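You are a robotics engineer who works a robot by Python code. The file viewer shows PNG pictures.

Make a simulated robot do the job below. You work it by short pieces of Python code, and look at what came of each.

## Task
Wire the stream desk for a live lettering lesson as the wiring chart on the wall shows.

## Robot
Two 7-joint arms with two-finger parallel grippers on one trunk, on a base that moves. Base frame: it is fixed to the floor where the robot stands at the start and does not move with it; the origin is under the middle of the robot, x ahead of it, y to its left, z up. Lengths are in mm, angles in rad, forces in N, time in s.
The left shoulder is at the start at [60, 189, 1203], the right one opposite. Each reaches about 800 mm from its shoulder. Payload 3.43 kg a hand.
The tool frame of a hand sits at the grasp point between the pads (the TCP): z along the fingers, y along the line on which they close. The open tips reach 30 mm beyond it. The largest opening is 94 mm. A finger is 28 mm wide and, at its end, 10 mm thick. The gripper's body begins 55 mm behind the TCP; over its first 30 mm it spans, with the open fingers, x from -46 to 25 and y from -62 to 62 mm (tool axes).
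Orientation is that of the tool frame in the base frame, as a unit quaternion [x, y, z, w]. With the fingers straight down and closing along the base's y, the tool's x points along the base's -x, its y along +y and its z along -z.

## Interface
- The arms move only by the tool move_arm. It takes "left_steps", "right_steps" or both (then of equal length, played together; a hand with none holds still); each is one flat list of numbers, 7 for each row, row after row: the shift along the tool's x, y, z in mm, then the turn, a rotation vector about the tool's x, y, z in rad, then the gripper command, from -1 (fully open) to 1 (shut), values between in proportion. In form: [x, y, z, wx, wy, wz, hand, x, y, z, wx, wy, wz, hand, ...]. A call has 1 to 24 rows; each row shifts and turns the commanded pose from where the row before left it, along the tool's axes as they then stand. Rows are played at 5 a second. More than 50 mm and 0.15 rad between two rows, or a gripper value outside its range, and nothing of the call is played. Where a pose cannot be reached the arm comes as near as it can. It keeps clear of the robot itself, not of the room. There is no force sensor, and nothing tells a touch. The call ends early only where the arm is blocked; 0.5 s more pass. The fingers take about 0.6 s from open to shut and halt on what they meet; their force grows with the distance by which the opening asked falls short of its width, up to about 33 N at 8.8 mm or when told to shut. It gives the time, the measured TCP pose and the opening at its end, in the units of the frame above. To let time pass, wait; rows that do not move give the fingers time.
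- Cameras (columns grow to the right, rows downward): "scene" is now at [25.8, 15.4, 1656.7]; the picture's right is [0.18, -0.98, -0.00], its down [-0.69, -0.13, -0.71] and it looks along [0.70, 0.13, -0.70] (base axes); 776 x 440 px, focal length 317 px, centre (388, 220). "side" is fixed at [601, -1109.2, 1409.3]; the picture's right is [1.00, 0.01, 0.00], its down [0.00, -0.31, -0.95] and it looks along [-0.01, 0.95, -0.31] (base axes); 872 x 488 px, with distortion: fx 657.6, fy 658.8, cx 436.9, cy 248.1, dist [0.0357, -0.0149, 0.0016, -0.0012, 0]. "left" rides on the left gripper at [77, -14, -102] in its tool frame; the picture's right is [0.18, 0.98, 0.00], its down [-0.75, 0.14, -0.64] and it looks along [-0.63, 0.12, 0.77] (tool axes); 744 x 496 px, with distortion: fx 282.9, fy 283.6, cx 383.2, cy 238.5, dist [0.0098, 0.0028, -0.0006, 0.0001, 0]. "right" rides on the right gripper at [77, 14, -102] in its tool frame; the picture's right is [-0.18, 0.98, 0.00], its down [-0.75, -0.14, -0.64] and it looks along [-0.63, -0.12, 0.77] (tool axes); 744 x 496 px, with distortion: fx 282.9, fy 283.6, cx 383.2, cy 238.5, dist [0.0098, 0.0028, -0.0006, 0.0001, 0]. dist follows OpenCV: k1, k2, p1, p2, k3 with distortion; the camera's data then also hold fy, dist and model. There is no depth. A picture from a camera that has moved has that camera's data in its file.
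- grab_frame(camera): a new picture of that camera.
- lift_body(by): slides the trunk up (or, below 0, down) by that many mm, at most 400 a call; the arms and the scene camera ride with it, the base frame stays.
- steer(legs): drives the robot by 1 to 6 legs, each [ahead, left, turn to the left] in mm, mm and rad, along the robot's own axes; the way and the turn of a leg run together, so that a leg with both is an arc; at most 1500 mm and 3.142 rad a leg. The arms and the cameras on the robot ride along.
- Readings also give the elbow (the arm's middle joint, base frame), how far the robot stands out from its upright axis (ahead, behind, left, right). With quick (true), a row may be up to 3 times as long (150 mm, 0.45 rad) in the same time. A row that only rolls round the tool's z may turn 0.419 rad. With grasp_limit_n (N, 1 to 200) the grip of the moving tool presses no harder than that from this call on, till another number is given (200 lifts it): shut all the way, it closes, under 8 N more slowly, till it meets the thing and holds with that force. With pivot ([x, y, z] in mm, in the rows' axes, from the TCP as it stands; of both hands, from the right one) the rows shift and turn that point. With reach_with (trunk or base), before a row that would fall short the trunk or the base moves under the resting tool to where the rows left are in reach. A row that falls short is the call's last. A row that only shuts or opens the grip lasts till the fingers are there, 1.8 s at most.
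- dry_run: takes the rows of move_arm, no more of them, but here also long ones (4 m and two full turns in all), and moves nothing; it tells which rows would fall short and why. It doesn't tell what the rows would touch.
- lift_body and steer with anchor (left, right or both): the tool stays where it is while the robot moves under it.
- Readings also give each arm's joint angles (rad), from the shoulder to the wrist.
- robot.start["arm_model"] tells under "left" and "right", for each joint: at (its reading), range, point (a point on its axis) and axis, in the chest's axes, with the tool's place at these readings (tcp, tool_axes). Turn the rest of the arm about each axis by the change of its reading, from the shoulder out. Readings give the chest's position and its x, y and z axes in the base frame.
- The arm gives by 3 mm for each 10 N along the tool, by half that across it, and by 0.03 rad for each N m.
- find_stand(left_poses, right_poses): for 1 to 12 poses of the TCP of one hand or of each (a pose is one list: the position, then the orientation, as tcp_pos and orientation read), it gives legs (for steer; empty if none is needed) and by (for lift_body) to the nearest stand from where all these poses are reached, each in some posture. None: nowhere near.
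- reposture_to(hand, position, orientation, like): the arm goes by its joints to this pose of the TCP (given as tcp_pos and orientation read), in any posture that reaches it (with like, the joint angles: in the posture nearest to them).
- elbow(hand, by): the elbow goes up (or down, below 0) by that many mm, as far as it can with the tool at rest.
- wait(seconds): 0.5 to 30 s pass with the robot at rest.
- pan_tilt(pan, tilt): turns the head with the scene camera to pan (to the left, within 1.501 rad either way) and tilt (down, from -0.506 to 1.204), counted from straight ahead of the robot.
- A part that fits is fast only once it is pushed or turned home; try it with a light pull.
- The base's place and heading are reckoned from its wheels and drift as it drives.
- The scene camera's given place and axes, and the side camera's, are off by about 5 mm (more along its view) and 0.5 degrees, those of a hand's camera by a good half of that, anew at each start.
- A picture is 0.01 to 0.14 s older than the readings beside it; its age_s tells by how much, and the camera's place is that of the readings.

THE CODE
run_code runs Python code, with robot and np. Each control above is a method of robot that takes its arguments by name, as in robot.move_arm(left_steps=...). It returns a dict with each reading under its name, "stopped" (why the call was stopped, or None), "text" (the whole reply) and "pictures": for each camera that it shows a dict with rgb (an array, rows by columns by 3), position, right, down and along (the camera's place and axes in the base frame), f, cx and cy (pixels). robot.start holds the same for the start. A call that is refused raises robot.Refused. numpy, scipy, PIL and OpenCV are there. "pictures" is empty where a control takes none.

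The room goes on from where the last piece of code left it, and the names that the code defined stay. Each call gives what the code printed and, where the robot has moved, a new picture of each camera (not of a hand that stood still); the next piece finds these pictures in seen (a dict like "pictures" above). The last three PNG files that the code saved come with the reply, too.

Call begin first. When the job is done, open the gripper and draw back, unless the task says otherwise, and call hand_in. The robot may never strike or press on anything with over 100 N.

Request:
begin()

```text
The code runs in /workdir/runs/start0.
t: 0.0
left_tcp_pos: [487.4, 167.3, 989.1]
left_orientation: [0.001, 1.0, 0.0, -0.001]
left_grip_width: 93.8
left_joint angles: [-0.049, 0.702, 0.166, 1.684, 0.0, 0.59, 0.049]
left_elbow: [304.8, 177.9, 1402.2]
right_tcp_pos: [320.9, -139.6, 944.7]
right_orientation: [0.0, 1.0, 0.0, -0.001]
right_grip_width: 93.7
right_joint angles: [-0.187, 0.435, 0.464, 2.183, -0.002, 0.059, 0.188]
right_elbow: [271.9, -150.0, 1417.6]
trunk travel left (down, up): [-775.0, 215.0]
robot x, y, heading: [-3.1, 0.7, 0.0]
stands out: [533.0, 230.0, 258.0, 265.0]
chest position: [2.7, 0.6, 1202.8]
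chest axes: [[1.0, 0.0, -0.0018], [0.0, 1.0, -0.0001], [0.0018, 0.0001, 1.0]]
head pan, tilt: [0.182, 0.777]
at 0 s; pictures: scene, right, left, side
```

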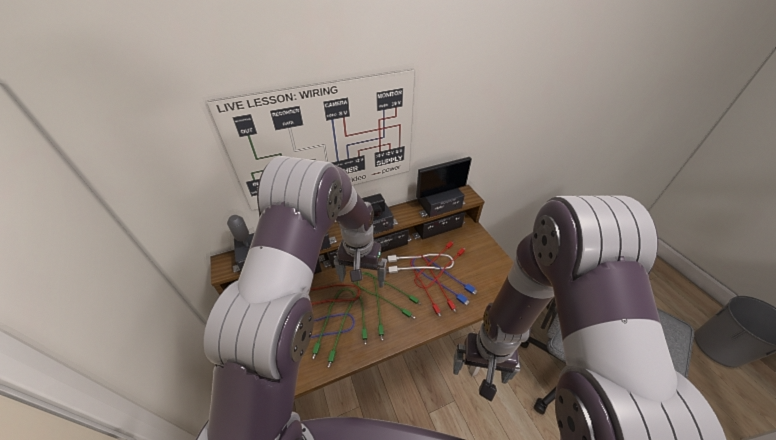

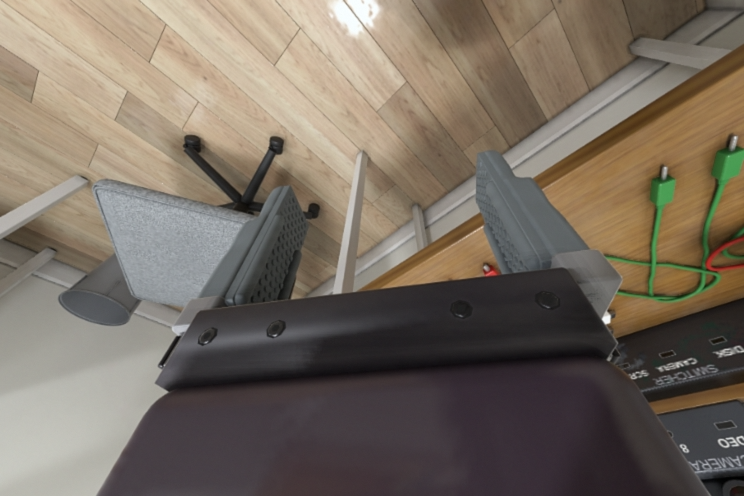

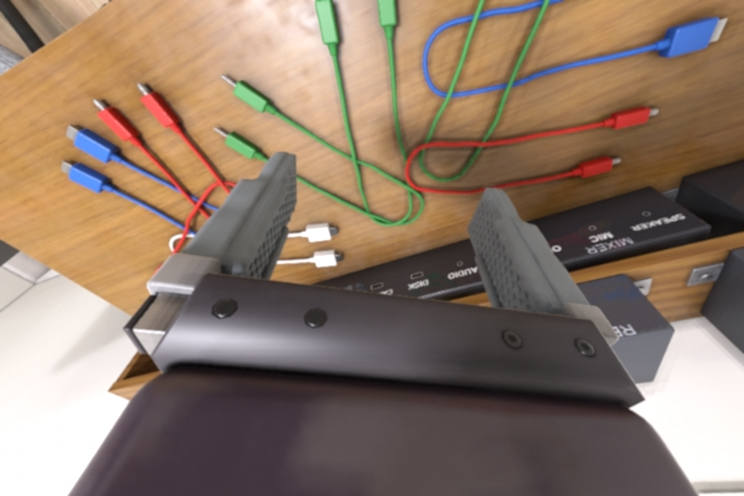

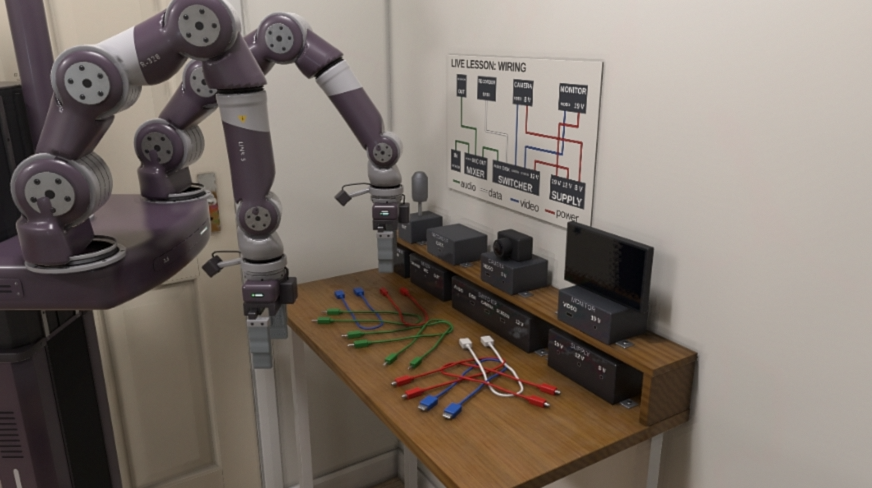

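```python
from PIL import Image
import cv2, json
st=robot.start
print(st.keys())
print(st['text'] if 'text' in st else '')
for k,p in st['pictures'].items():
    print(k,{a:b for a,b in p.items() if a!='rgb'}, p['rgb'].shape)
print(st['arm_model'])
def crop(p,x0,y0,x1,y1,s,name):
    im=p['rgb'] if isinstance(p,dict) else p
    c=im[y0:y1,x0:x1]
    c=cv2.resize(c,None,fx=s,fy=s,interpolation=cv2.INTER_CUBIC)
    Image.fromarray(c).save(name)
crop(st['pictures']['side'],430,40,630,240,5,'a.png')
crop(st['pictures']['side'],290,190,710,440,3,'b.png')
crop(st['pictures']['scene'],190,60,520,390,3,'c.png')
```

```text
dict_keys(['stopped', 'text', 't', 'left_tcp_pos', 'left_orientation', 'left_grip_width', 'left_joint angles', 'left_elbow', 'right_tcp_pos', 'right_orientation', 'right_grip_width', 'right_joint angles', 'right_elbow', 'trunk travel left (down, up)', 'robot x, y, heading', 'stands out', 'chest position', 'chest axes', 'head pan, tilt', 'pictures', 'arm_model'])
t: 0.0
left_tcp_pos: [487.4, 167.3, 989.1]
left_orientation: [0.001, 1.0, 0.0, -0.001]
left_grip_width: 93.8
left_joint angles: [-0.049, 0.702, 0.166, 1.684, 0.0, 0.59, 0.049]
left_elbow: [304.8, 177.9, 1402.2]
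right_tcp_pos: [320.9, -139.6, 944.7]
right_orientation: [0.0, 1.0, 0.0, -0.001]
right_grip_width: 93.7
right_joint angles: [-0.187, 0.435, 0.464, 2.183, -0.002, 0.059, 0.188]
right_elbow: [271.9, -150.0, 1417.6]
trunk travel left (down, up): [-775.0, 215.0]
robot x, y, heading: [-3.1, 0.7, 0.0]
stands out: [533.0, 230.0, 258.0, 265.0]
chest position: [2.7, 0.6, 1202.8]
chest axes: [[1.0, 0.0, -0.0018], [0.0, 1.0, -0.0001], [0.0018, 0.0001, 1.0]]
head pan, tilt: [0.182, 0.777]
scene {'position': array([  25.8,   15.4, 1656.7]), 'right': array([ 1.804e-01, -9.836e-01, -2.000e-04]), 'down': array([-0.6911, -0.1266, -0.7116]), 'along': array([ 0.6999,  0.1285, -0.7026]), 'f': 317.4, 'cx': 388.0, 'cy': 220.0, 'age_s': 0.028} (440, 776, 3)
right {'position': array([ 243.3, -125.3, 1046.4]), 'right': array([1.843e-01, 9.829e-01, 8.000e-04]), 'down': array([ 0.7542, -0.1419,  0.641 ]), 'along': array([ 0.6303, -0.1175, -0.7674]), 'f': 282.9, 'cx': 383.2, 'cy': 238.5, 'fy': 283.6, 'dist': array([ 0.0098,  0.0028, -0.0006,  0.0001,  0.    ]), 'model': 'radial', 'age_s': 0.039} (496, 744, 3)
left {'position': array([ 410.2,  153.8, 1090.4]), 'right': array([-0.1861,  0.9825,  0.    ]), 'down': array([0.7545, 0.143 , 0.6405]), 'along': array([ 0.6293,  0.1193, -0.768 ]), 'f': 282.9, 'cx': 383.2, 'cy': 238.5, 'fy': 283.6, 'dist': array([ 0.0098,  0.0028, -0.0006,  0.0001,  0.    ]), 'model': 'radial', 'age_s': 0.019} (496, 744, 3)
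side {'position': array([  601. , -1109.2,  1409.3]), 'right': array([0.9999, 0.0105, 0.    ]), 'down': array([ 0.0032, -0.3087, -0.9511]), 'along': array([-0.01  ,  0.9511, -0.3088]), 'f': 657.6, 'cx': 436.9, 'cy': 248.1, 'fy': 658.8, 'dist': array([ 0.0357, -0.0149,  0.0016, -0.0012,  0.    ]), 'model': 'radial', 'age_s': 0.04} (488, 872, 3)
{'left': {'at': [-0.04922, 0.70075, 0.16511, 1.68407, -0.00017, 0.59062, 0.04922], 'range': [[-2.25147, 2.25147], [-0.31416, 2.70526], [-0.45379, 1.65806], [0.03491, 2.56563], [-2.86234, 2.86234], [-2.00713, 0.95993], [-3.00197, 3.00197]], 'point': [[58.0, 188.7, -99.5], [57.8, 188.7, 0.5], [159.9, 183.7, 122.1], [303.0, 176.6, 198.8], [380.0, 172.8, 146.4], [482.7, 167.8, -6.1], [482.9, 167.8, -76.1]], 'axis': [[-0.0018, -0.0001, 1.0], [0.0491, 0.9988, 0.0002], [0.0491, 0.9988, 0.0002], [0.0491, 0.9988, 0.0002], [-0.5585, 0.0273, 0.8291], [0.0492, 0.9988, 0.0003], [-0.0027, -0.0001, 1.0]], 'slides': [False, False, False, False, False, False, False], 'tcp': [483.3, 167.8, -211.1], 'tool_axes': [[-1.0, 0.0001, -0.0027], [0.0001, 1.0, 0.0001], [0.0027, 0.0001, -1.0]]}, 'right': {'at': [-0.1864, 0.43424, 0.46461, 2.18271, -0.0014, 0.05917, 0.1878], 'range': [[-2.25147, 2.25147], [-0.31416, 2.70526], [-0.45379, 1.65806], [0.03491, 2.56563], [-2.86234, 2.86234], [-2.00713, 0.95993], [-3.00197, 3.00197]], 'point': [[58.0, -189.0, -99.5], [57.8, -189.0, 0.5], [123.2, -176.6, 144.6], [266.4, -149.6, 216.6], [305.7, -142.2, 132.3], [316.9, -140.1, -51.2], [317.0, -140.1, -121.2]], 'axis': [[0.0018, 0.0001, -1.0], [-0.1852, 0.9827, -0.0002], [-0.1852, 0.9827, -0.0002], [-0.1852, 0.9827, -0.0002], [0.0607, 0.0112, -0.9981], [-0.1866, 0.9824, -0.0003], [0.0026, 0.0002, -1.0]], 'slides': [False, False, False, False, False, False, False], 'tcp':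 [317.4, -140.1, -256.2], 'tool_axes': [[-1.0, 0.0, -0.0026], [0.0, 1.0, 0.0002], [0.0026, 0.0002, -1.0]]}}
at 0 s; pictures: a.png, b.png, c.png
```

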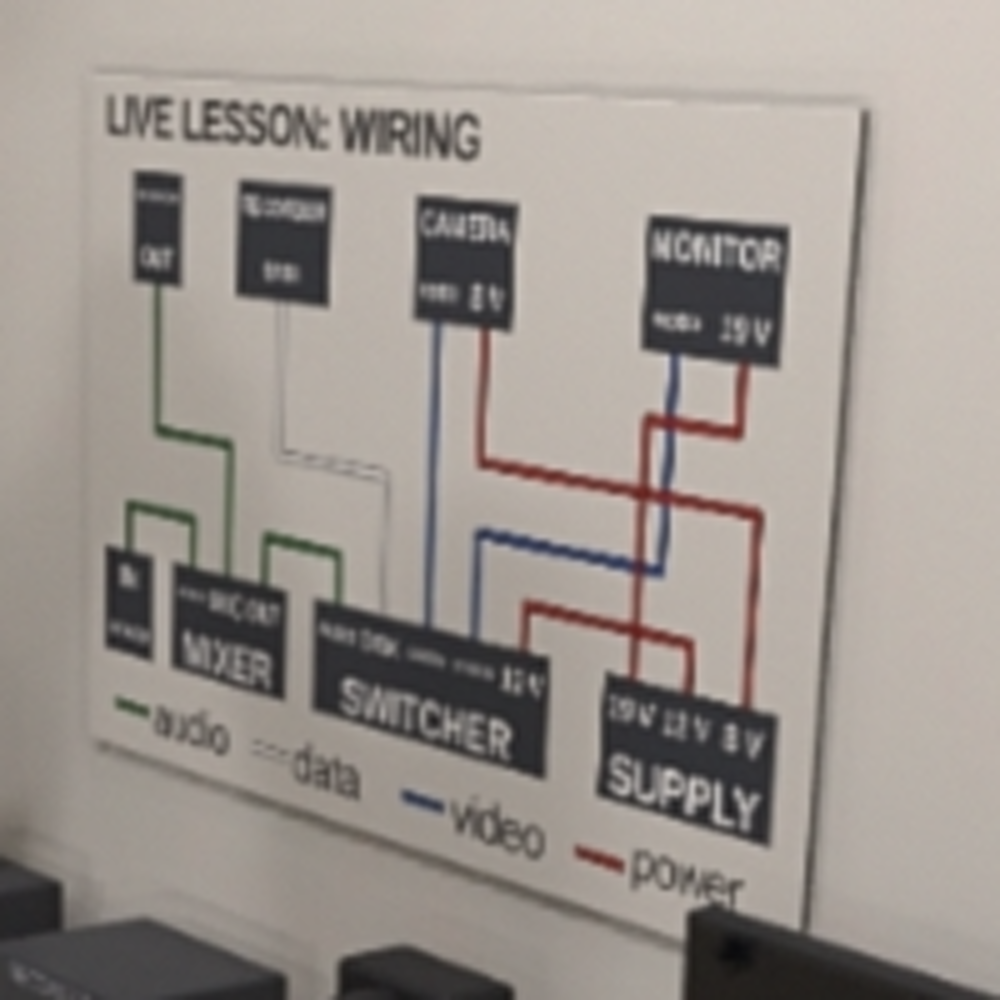

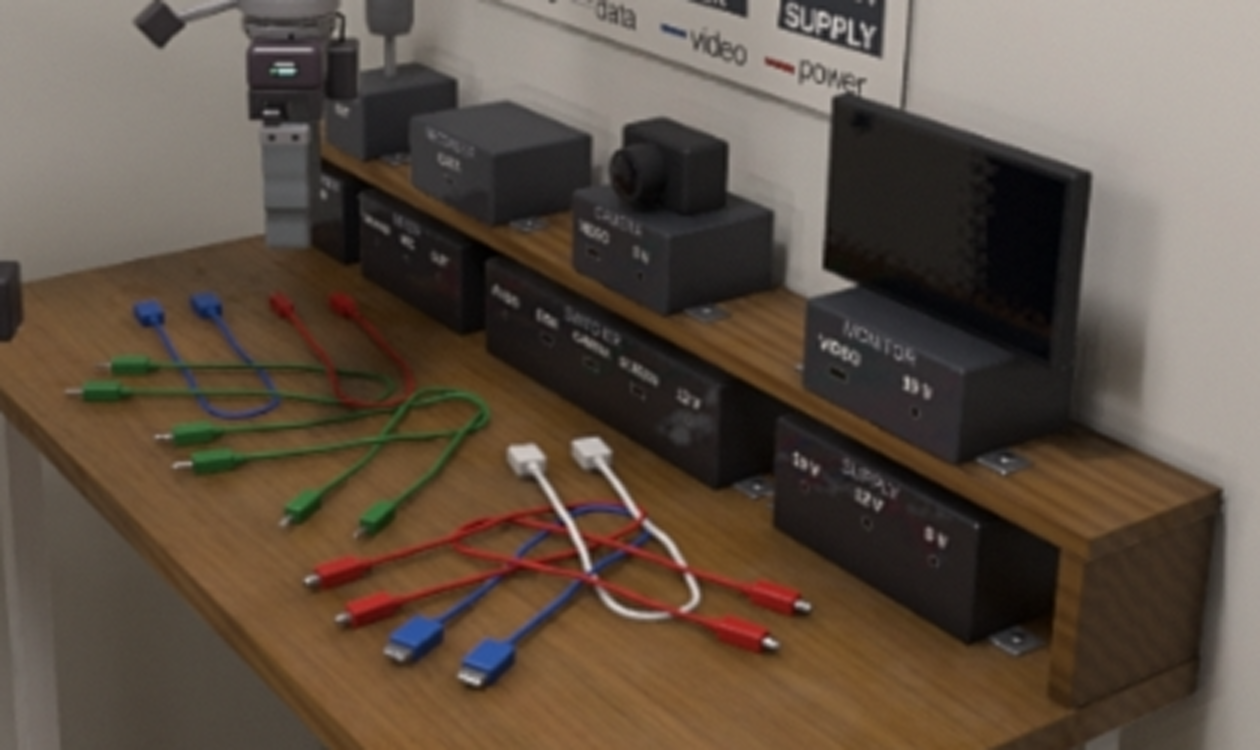

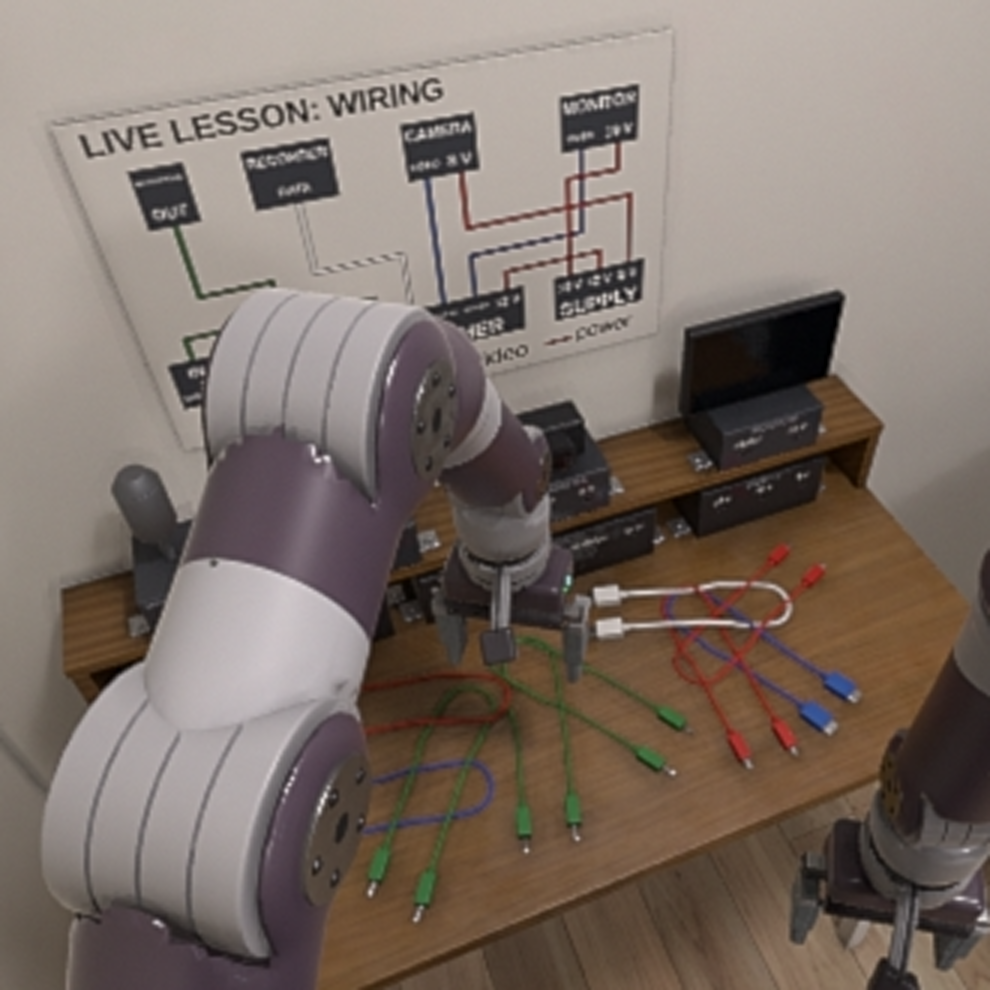

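```python
from scipy.spatial.transform import Rotation as Rot
np.set_printoptions(precision=2,suppress=True,linewidth=160)
def camK(p):
    K=np.array([[p['f'],0,p['cx']],[0,p.get('fy',p['f']),p['cy']],[0,0,1.]])
    d=np.array(p.get('dist',np.zeros(5)),float)
    return K,d
def camR(p):
    R=np.array([p['right'],p['down'],p['along']],float).T
    u,s,vt=np.linalg.svd(R); return u@vt
def ray(p,u,v):
    K,d=camK(p)
    n=cv2.undistortPoints(np.array([[[u,v]]],float),K,d)[0,0]
    r=camR(p)@np.array([n[0],n[1],1.]); return np.array(p['position'],float), r/np.linalg.norm(r)
def proj(p,X):
    K,d=camK(p); X=np.atleast_2d(np.array(X,float))
    Xc=(X-np.array(p['position']))@camR(p)
    uv=cv2.projectPoints(Xc.reshape(-1,1,3),np.zeros(3),np.zeros(3),K,d)[0].reshape(-1,2)
    return uv if len(uv)>1 else uv[0]
def tri(obs):
    A=np.zeros((3,3));b=np.zeros(3)
    for p,u,v in obs:
        o,r=ray(p,u,v); M=np.eye(3)-np.outer(r,r); A+=M;b+=M@o
    X=np.linalg.solve(A,b)
    return X,[np.round(proj(p,X)-[u,v],1) for p,u,v in obs]
def onz(p,u,v,z):
    o,r=ray(p,u,v); return o+r*(z-o[2])/r[2]
S0=st['pictures']
sd=lambda x,y:(S0['side'],290+x/3,190+y/3)
sc=lambda x,y:(S0['scene'],190+x/3,60+y/3)
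print('shelf R front',tri([sd(1088,555),sc(882,428)]))
print('monitor TL',tri([sd(835,98),sc(685,328)]))
print('blue1',tri([sd(487,660),sc(840,686),(S0['left'],87,178)]))
print('blue2',tri([sd(415,637),sc(817,716),(S0['left'],95,145)]))
print('green',tri([sd(302,505),sc(651,759),(S0['left'],254,97)]))
print('white',tri([sd(527,460),sc(608,628),(S0['left'],318,233)]))
print('chart TL',tri([(S0['side'],448,54),sc(52,122)]))
print('chart TR',tri([(S0['side'],603,60),sc(672,30)]))
```

```text
shelf R front (array([ 933.99, -170.56,  895.08]), [array([ 0.2, -0.2]), array([0. , 0.1])])
monitor TL (array([ 833.57,   68.64, 1079.11]), [array([ 0.7, -0.9]), array([-0. ,  0.7])])
blue1 (array([ 617.44, -136.15,  807.62]), [array([ 0.3, -0.2]), array([-0.,  0.]), array([-0.3, -0.5])])
blue2 (array([ 576.45, -112.57,  807.3 ]), [array([0.3, 0.1]), array([-0.3,  0.2]), array([-1.2,  0.2])])
green (array([499.1 ,  47.77, 806.9 ]), [array([0.3, 0.2]), array([-0.7,  0.1]), array([-2.4, -0.2])])
white (array([647.34, 113.96, 807.98]), [array([ 0.1, -0.1]), array([-0. , -0.1]), array([-0. , -0.5])])
chart TL (array([ 609.57,  516.06, 1362.49]), [array([-0.3,  0.7]), array([-0.1, -0.9])])
chart TR (array([ 880.  ,  103.45, 1360.97]), [array([-1.1,  2.5]), array([ 0.2, -1.9])])
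at 0 s; pictures: none, as the robot has not moved
```

```python
th=np.radians(33.2)
def toD(X,th=th):
    c,s=np.cos(th),np.sin(th); return np.array([c*X[0]+s*X[1],-s*X[0]+c*X[1],X[2]])
R_=S0['right']
for n,(u,v) in dict(w1=(192,143),w2=(277,145),w3=(313,210),legfront=(362,153),legback=(417,207),legL=(633,47),leg2=(85,180)).items():
    X=onz(R_,u,v,0); print(n,X,toD(X))
for n,(u,v) in dict(e1=(300,397),e2=(480,318),e3=(514,262),e4=(477,222)).items():
    X=onz(S0['scene'],u,v,802); print(n,X,toD(X))
for n,(u,v) in dict(e1=(292,328),e2=(451,487),e3=(690,420)).items():
    X=onz(S0['side'],u,v,802); print(n,X,toD(X))
def show(cam,name):
    r=robot.grab_frame(camera=cam); p=r['pictures'][cam]; Image.fromarray(p['rgb']).save(name); return p
robot.pan_tilt(pan=-0.9,tilt=1.0); p1=show('scene','a.png')
robot.pan_tilt(pan=1.3,tilt=0.9); p2=show('scene','b.png')
robot.pan_tilt(pan=0.0,tilt=1.2); p3=show('scene','c.png')
```

```text
w1 [ 514.41 -903.02    0.  ] [  -64.02 -1037.29     0.  ]
w2 [ 578.53 -594.6     0.  ] [ 158.52 -814.32    0.  ]
w3 [ 883.28 -561.7     0.  ] [ 431.53 -953.66    0.  ]
legfront [ 667.54 -286.93    0.  ] [ 401.46 -605.62    0.  ]
legback [ 952.77 -105.82    0.  ] [ 739.3  -610.24    0.  ]
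legL [497.73 603.41   0.  ] [746.89 232.37   0.  ]
leg2 [  576.4  -1418.49     0.  ] [ -294.4  -1502.56     0.  ]
e1 [231.43 272.43 802.  ] [342.82 101.24 802.  ]
e2 [ 525.08 -165.93  802.  ] [ 348.51 -426.36  802.  ]
e3 [ 755.24 -283.55  802.  ] [ 476.7  -650.81  802.  ]
e4 [ 927.62 -163.6   802.  ] [ 686.62 -644.83  802.  ]
e1 [272.48 197.37 802.  ] [336.07  15.95 802.  ]
e2 [ 612.79 -326.27  802.  ] [ 334.11 -608.55  802.  ]
e3 [1009.57 -151.43  802.  ] [ 761.85 -679.51  802.  ]
at 6 s; pictures: scene, side, a.png, b.png, c.png
```

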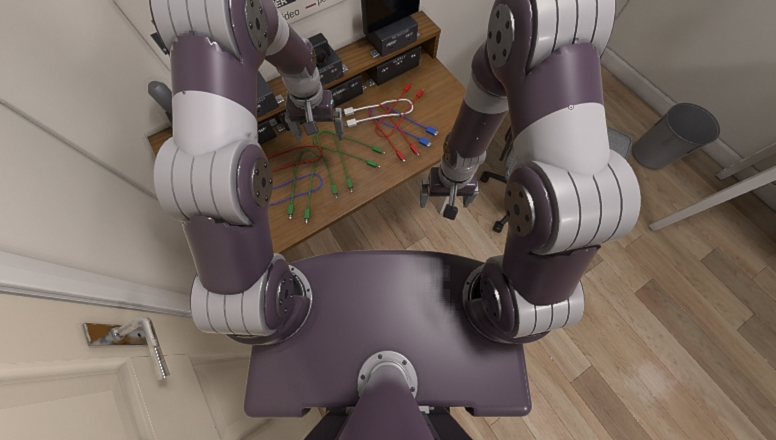

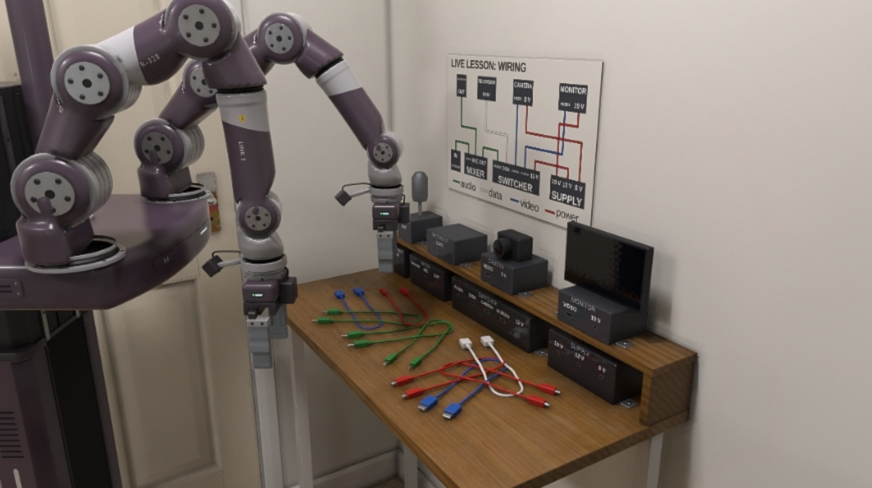

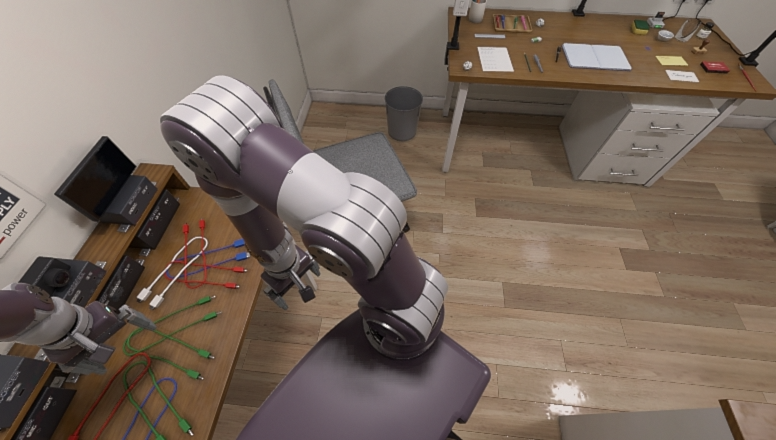

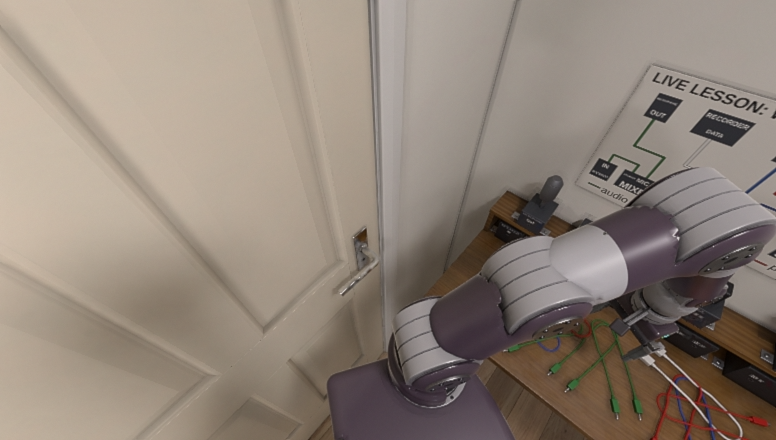

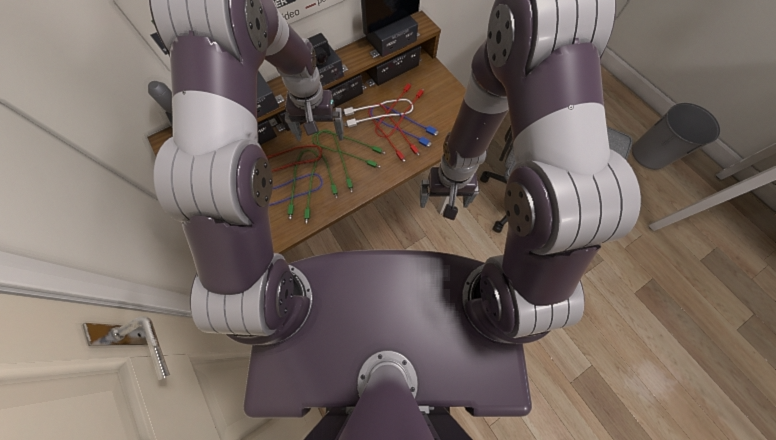

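```python
r=robot.steer(legs=[[130,-138,0],[0,0,0.58]])
print(r['text'])
r=robot.pan_tilt(pan=0,tilt=0.9)
```

```text
t: 9.3
left_tcp_pos: [447.3, 268.6, 989.5]
left_orientation: [-0.286, 0.958, 0.0, -0.001]
left_grip_width: 93.8
left_joint angles: [-0.049, 0.702, 0.164, 1.682, 0.0, 0.592, 0.049]
left_elbow: [287.8, 175.7, 1401.9]
right_tcp_pos: [475.2, -79.5, 944.8]
right_orientation: [-0.285, 0.958, 0.0, -0.001]
right_grip_width: 93.7
right_joint angles: [-0.187, 0.435, 0.464, 2.183, -0.002, 0.061, 0.188]
right_elbow: [437.8, -115.7, 1419.3]
trunk travel left (down, up): [-775.0, 215.0]
robot x, y, heading: [127.7, -144.4, 0.584]
stands out: [533.0, 249.0, 257.0, 265.0]
chest position: [132.6, -136.4, 1202.2]
chest axes: [[0.8371, 0.5471, -0.0018], [-0.5471, 0.8371, 0.0002], [0.0016, 0.0009, 1.0]]
head pan, tilt: [-0.002, 1.201]
at 11 s; pictures: scene, right, left, side
```

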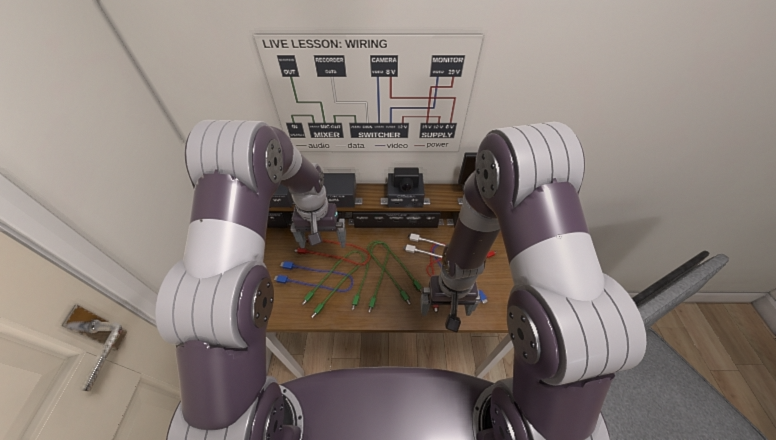

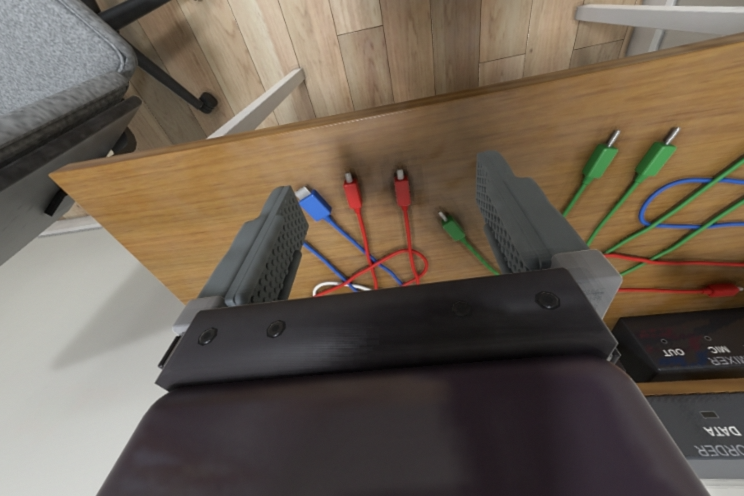

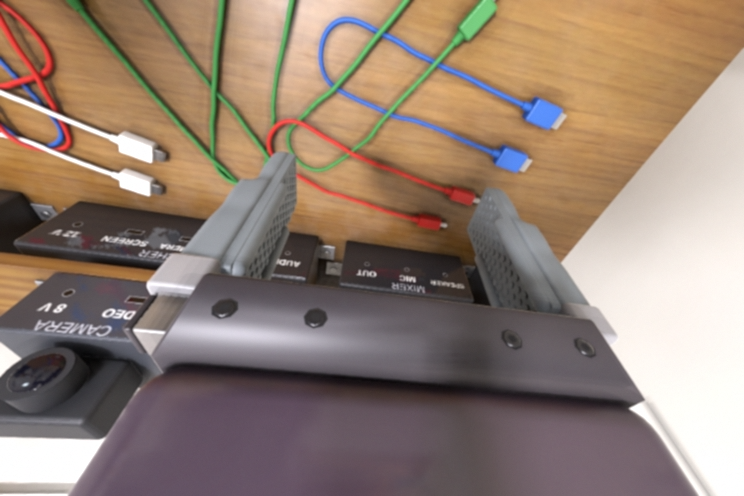

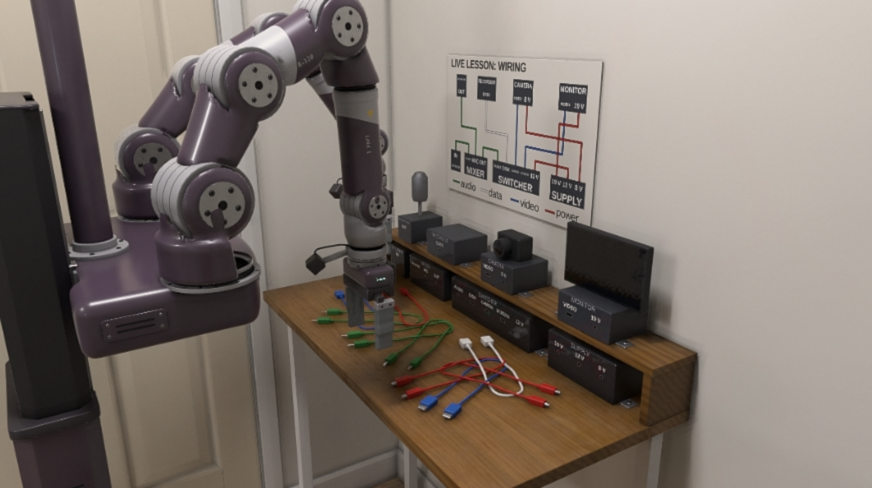

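```python
TH=0.58
RD=Rot.from_euler('z',TH).as_matrix()   # D -> base
LAST={}
def upd(r):
    global LAST
    if 'left_tcp_pos' in r: LAST=r
    return r
upd(r)
def pose(h,r=None):
    r=r or LAST
    return RD.T@np.array(r[h+'_tcp_pos'],float), RD.T@Rot.from_quat(r[h+'_orientation']).as_matrix()
R0=np.array([[-1,0,0],[0,1,0],[0,0,-1.]])
def Rz(a): return Rot.from_euler('z',a,degrees=True).as_matrix()
def Ry(a): return Rot.from_euler('y',a,degrees=True).as_matrix()
def Rx(a): return Rot.from_euler('x',a,degrees=True).as_matrix()
def ori(yaw=0,tilt=0,roll=0): return Rz(yaw)@Rx(roll)@Ry(-tilt)@R0
def ypr(R):
    e=Rot.from_matrix(R@R0.T).as_euler('ZXY',degrees=True); return np.array([e[0],-e[2],e[1]])
GR={'left':-1.,'right':-1.}
def gcmd(w): return float(np.clip(1-2*w/94.,-1,1))
def rows_between(p0,Ra,p1,Rb,g,step=40,astep=0.13,n=None):
    rv=Rot.from_matrix(Ra.T@Rb).as_rotvec()
    if n is None: n=max(1,int(np.ceil(np.linalg.norm(p1-p0)/step)),int(np.ceil(np.linalg.norm(rv)/astep)))
    rows=[]
    for i in range(n):
        Ri=Ra@Rot.from_rotvec(rv*i/n).as_matrix()
        rows.append(list(Ri.T@(p1-p0)/n)+list(rv/n)+[g])
    return rows
def flat(rows): return [float(x) for r_ in rows for x in r_]
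def play(h,rows,**kw):
    for i in range(0,len(rows),24):
        r=upd(robot.move_arm(**{h+'_steps':flat(rows[i:i+24])},**kw))
        if r['stopped']:
            print('STOPPED',r['stopped']); break
    return r
def goto(h,p,R=None,g=None,step=40,astep=0.13,verbose=True,**kw):
    p0,Ra=pose(h)
    if g is not None: GR[h]=g
    p=np.array(p,float); R=Ra if R is None else R
    r=play(h,rows_between(p0,Ra,p,R,GR[h],step,astep),**kw)
    if verbose: rep(h)
    return r
def rep(h):
    p,R=pose(h); print(h,'p',p,'ypr',ypr(R),'w',LAST[h+'_grip_width'],'q',np.array(LAST[h+'_joint angles']),'t',LAST['t'])
def toDcam(p):
    q=dict(p)
    for k in('position','right','down','along'): q[k]=RD.T@np.array(p[k],float)
    return q
def grab(cam):
    r=robot.grab_frame(camera=cam); upd(r)
    q=toDcam(r['pictures'][cam]); q['cam']=cam
    if cam in('left','right'): q['tcp']=pose(cam); q['q']=np.array(LAST[cam+'_joint angles'])
    return q
rep('left');rep('right')
r=goto('left',[520,50,960],ori(0,30))
print(r['text']); print(r['pictures'].keys())
r=goto('right',[520,-420,960],ori(0,30))
r=robot.grab_frame(camera='left'); print(r['text'],r.keys())
```

```text
left p [521.29 -20.54 989.5 ] ypr [-0.13 -0.11  0.03] w 93.8 q [-0.05  0.7   0.16  1.68  0.    0.59  0.05] t 10.6
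right p [ 353.84 -326.86  944.9 ] ypr [-0.24 -0.14 -0.08] w 93.7 q [-0.19  0.43  0.46  2.18 -0.    0.06  0.19] t 10.6
left p [516.76  50.45 963.2 ] ypr [-0.09 29.93 -0.2 ] w 93.8 q [ 0.15 -0.11  1.49  1.18  0.82  0.11 -0.95] t 12.8
t: 12.8
left_tcp_pos: [404.6, 325.4, 963.2]
left_orientation: [-0.276, 0.926, 0.072, 0.248]
left_grip_width: 93.8
left_joint angles: [0.154, -0.113, 1.491, 1.175, 0.824, 0.106, -0.953]
left_elbow: [183.5, 146.1, 1346.8]
right_tcp_pos: [475.1, -79.3, 944.9]
right_orientation: [-0.284, 0.959, -0.001, -0.001]
right_grip_width: 93.7
right_joint angles: [-0.185, 0.497, 0.288, 2.293, 0.002, 0.065, 0.183]
right_elbow: [437.8, -115.7, 1419.3]
left joints allow a turn about the tool's z of: [2.269, -5.934]
trunk travel left (down, up): [-775.0, 215.0]
robot x, y, heading: [127.7, -144.5, 0.582]
stands out: [511.0, 249.0, 301.0, 265.0]
chest position: [131.0, -137.4, 1191.2]
chest axes: [[0.8374, 0.5466, -0.0014], [-0.5466, 0.8374, -0.0003], [0.001, 0.001, 1.0]]
head pan, tilt: [-0.002, 0.899]
dict_keys([])
right p [ 519.73 -420.73  960.3 ] ypr [ 0.2  30.11 -0.09] w 93.7 q [ 0.14  0.39  0.61  1.84 -0.32 -0.22  0.19] t 14.4
taken dict_keys(['stopped', 'text', 'taken', 'pictures'])
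at 14 s; pictures: scene, right, left, side
```

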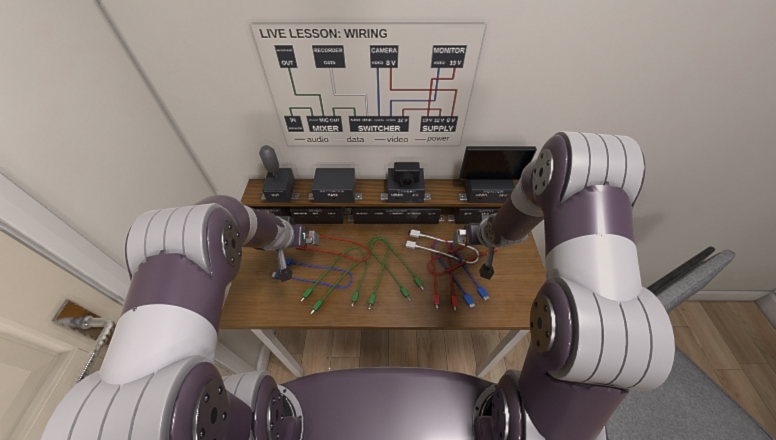

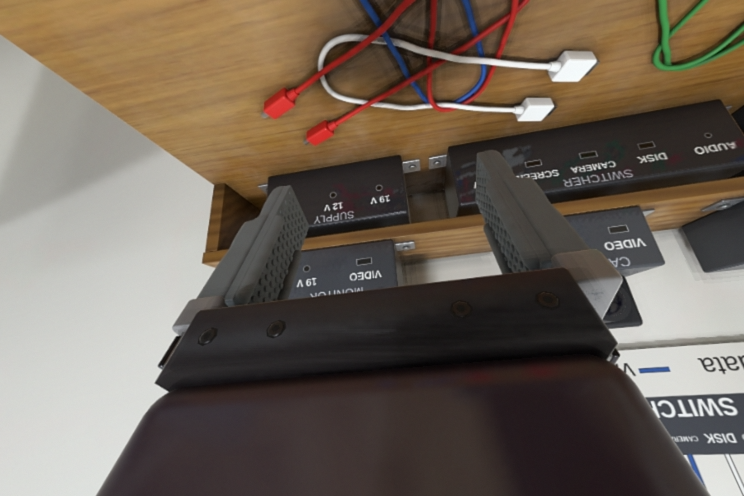

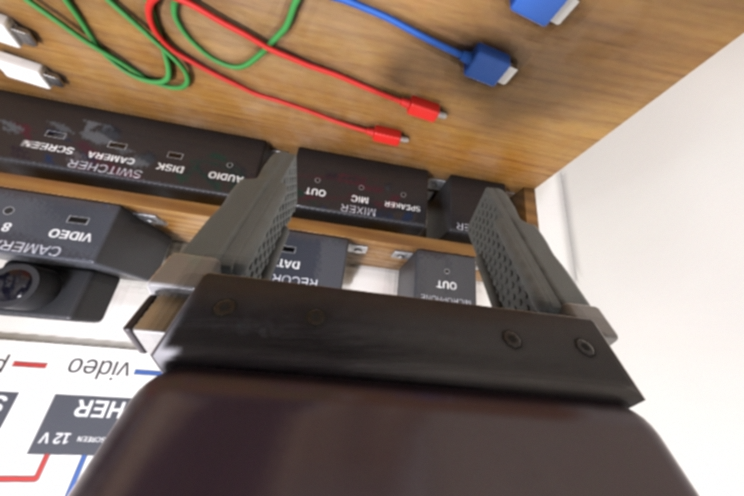

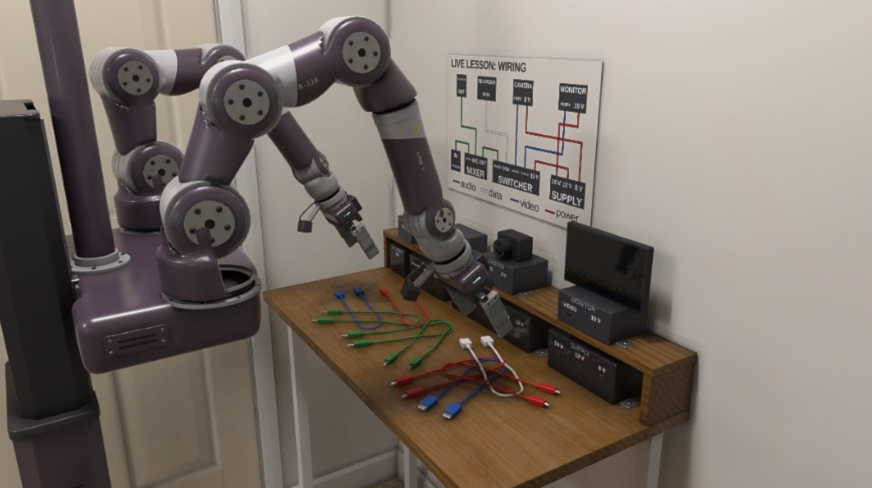

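```python
import pickle
def wait(s=0.5): return upd(robot.wait(seconds=s))
wait(0.5); rep('left'); rep('right')
SUR=[]
def shot(h,p,R):
    goto(h,p,R,verbose=False); wait(0.5); rep(h); q=grab(h); SUR.append(q); return q
for p,R in [([560,130,900],ori(0,30)),([600,130,960],ori(0,30)),([600,60,890],ori(15,25)),([600,0,890],ori(-15,30)),([610,-30,970],ori(0,35)),([600,-100,890],ori(0,30)),([590,-150,960],ori(-25,20)),([560,-100,930],ori(25,10)),([480,0,930],ori(0,0)),([480,0,1000],ori(40,0)),([480,50,1000],ori(-40,0))]:
    shot('left',p,R)
def save(im,name): Image.fromarray(np.ascontiguousarray(im)).save(name)
save(np.vstack([np.hstack([SUR[i]['rgb'][::-1,::-1],SUR[i+1]['rgb'][::-1,::-1]]) for i in (0,2)]),'a.png')
save(np.vstack([np.hstack([SUR[i]['rgb'][::-1,::-1],SUR[i+1]['rgb'][::-1,::-1]]) for i in (4,6)]),'b.png')
for q in SUR:
    p,R=q['tcp']; print(R.T@(q['position']-p), Rot.from_matrix(R.T@camR(q)).as_rotvec()*57.3)
```

```text
left p [516.46  50.17 963.4 ] ypr [-0.08 29.82 -0.17] w 93.8 q [ 0.15 -0.12  1.43  1.23  0.81  0.11 -0.94] t 14.9
right p [ 520.06 -420.95  960.1 ] ypr [ 0.2  30.11 -0.09] w 93.7 q [ 0.14  0.38  0.61  1.84 -0.31 -0.22  0.18] t 14.9
left p [558.73 129.12 898.  ] ypr [ 0.25 30.27 -0.02] w 93.8 q [ 0.34  0.28  1.45  0.77  0.92  0.21 -1.2 ] t 16.8
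left p [604.23 131.59 959.3 ] ypr [-0.29 29.73  0.03] w 93.8 q [ 0.31  0.41  1.03  1.    0.66  0.25 -0.92] t 18.8
left p [599.84  59.38 889.5 ] ypr [15.17 25.09  0.  ] w 93.8 q [ 0.09  1.01  0.13  1.64  0.81 -0.1  -0.65] t 20.5
left p [599.8   -1.08 890.9 ] ypr [-15.15  30.14  -0.1 ] w 93.8 q [ 0.07  0.44  1.53  0.45  0.65  0.27 -0.92] t 22.6
left p [610.92 -28.81 969.  ] ypr [ 0.13 35.07  0.31] w 93.8 q [-0.08  0.47  0.79  1.37  0.5  -0.11 -0.43] t 24.1
left p [ 598.81 -100.02  891.2 ] ypr [-0.02 30.23 -0.06] w 93.8 q [-0.25  0.82  0.53  1.4   0.79 -0.17 -0.56] t 26.3
left p [ 595.34 -126.68  925.6 ] ypr [-12.73  24.96   0.42] w 93.8 q [-0.26  1.05 -0.12  1.79  1.05 -0.03 -1.02] t 28.0
left p [559.34 -98.78 929.9 ] ypr [25.03  9.91 -0.14] w 93.8 q [-0.26  1.08 -0.23  1.77  2.85 -0.39 -2.18] t 30.7
left p [550.91 -89.56 930.7 ] ypr [22.94  9.65  0.05] w 93.8 q [-0.24  1.06 -0.21  1.81  2.85 -0.36 -2.24] t 32.0
left p [546.36 -85.74 932.6 ] ypr [23.58  8.94  0.38] w 93.8 q [-0.23  1.04 -0.21  1.83  2.86 -0.37 -2.25] t 33.0
left p [544.69 -81.18 934.7 ] ypr [21.41  9.25  0.91] w 93.8 q [-0.22  1.03 -0.21  1.85  2.85 -0.36 -2.27] t 34.1
[  74.87  -14.06 -101.82] [-33.13 -27.54  76.03]
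[  76.87  -14.15 -101.61] [-33.4  -27.56  75.96]
[  76.62  -14.9  -102.23] [-33.21 -27.54  75.89]
[  76.98  -14.08 -102.36] [-33.32 -27.68  76.07]
[  78.04  -15.92 -102.55] [-33.37 -27.62  75.87]
[  76.99  -16.33 -103.17] [-33.34 -27.56  75.97]
[  75.75  -12.77 -101.98] [-33.37 -27.55  75.84]
[  78.34  -14.9  -102.78] [-33.32 -27.68  76.02]
[  76.73  -16.46 -100.91] [-33.28 -27.43  76.01]
[  77.55  -14.57 -102.91] [-33.19 -27.8   76.2 ]
[  76.77  -12.6  -102.98] [-33.14 -27.66  75.97]
at 34 s; pictures: scene, left, side, a.png, b.png
```

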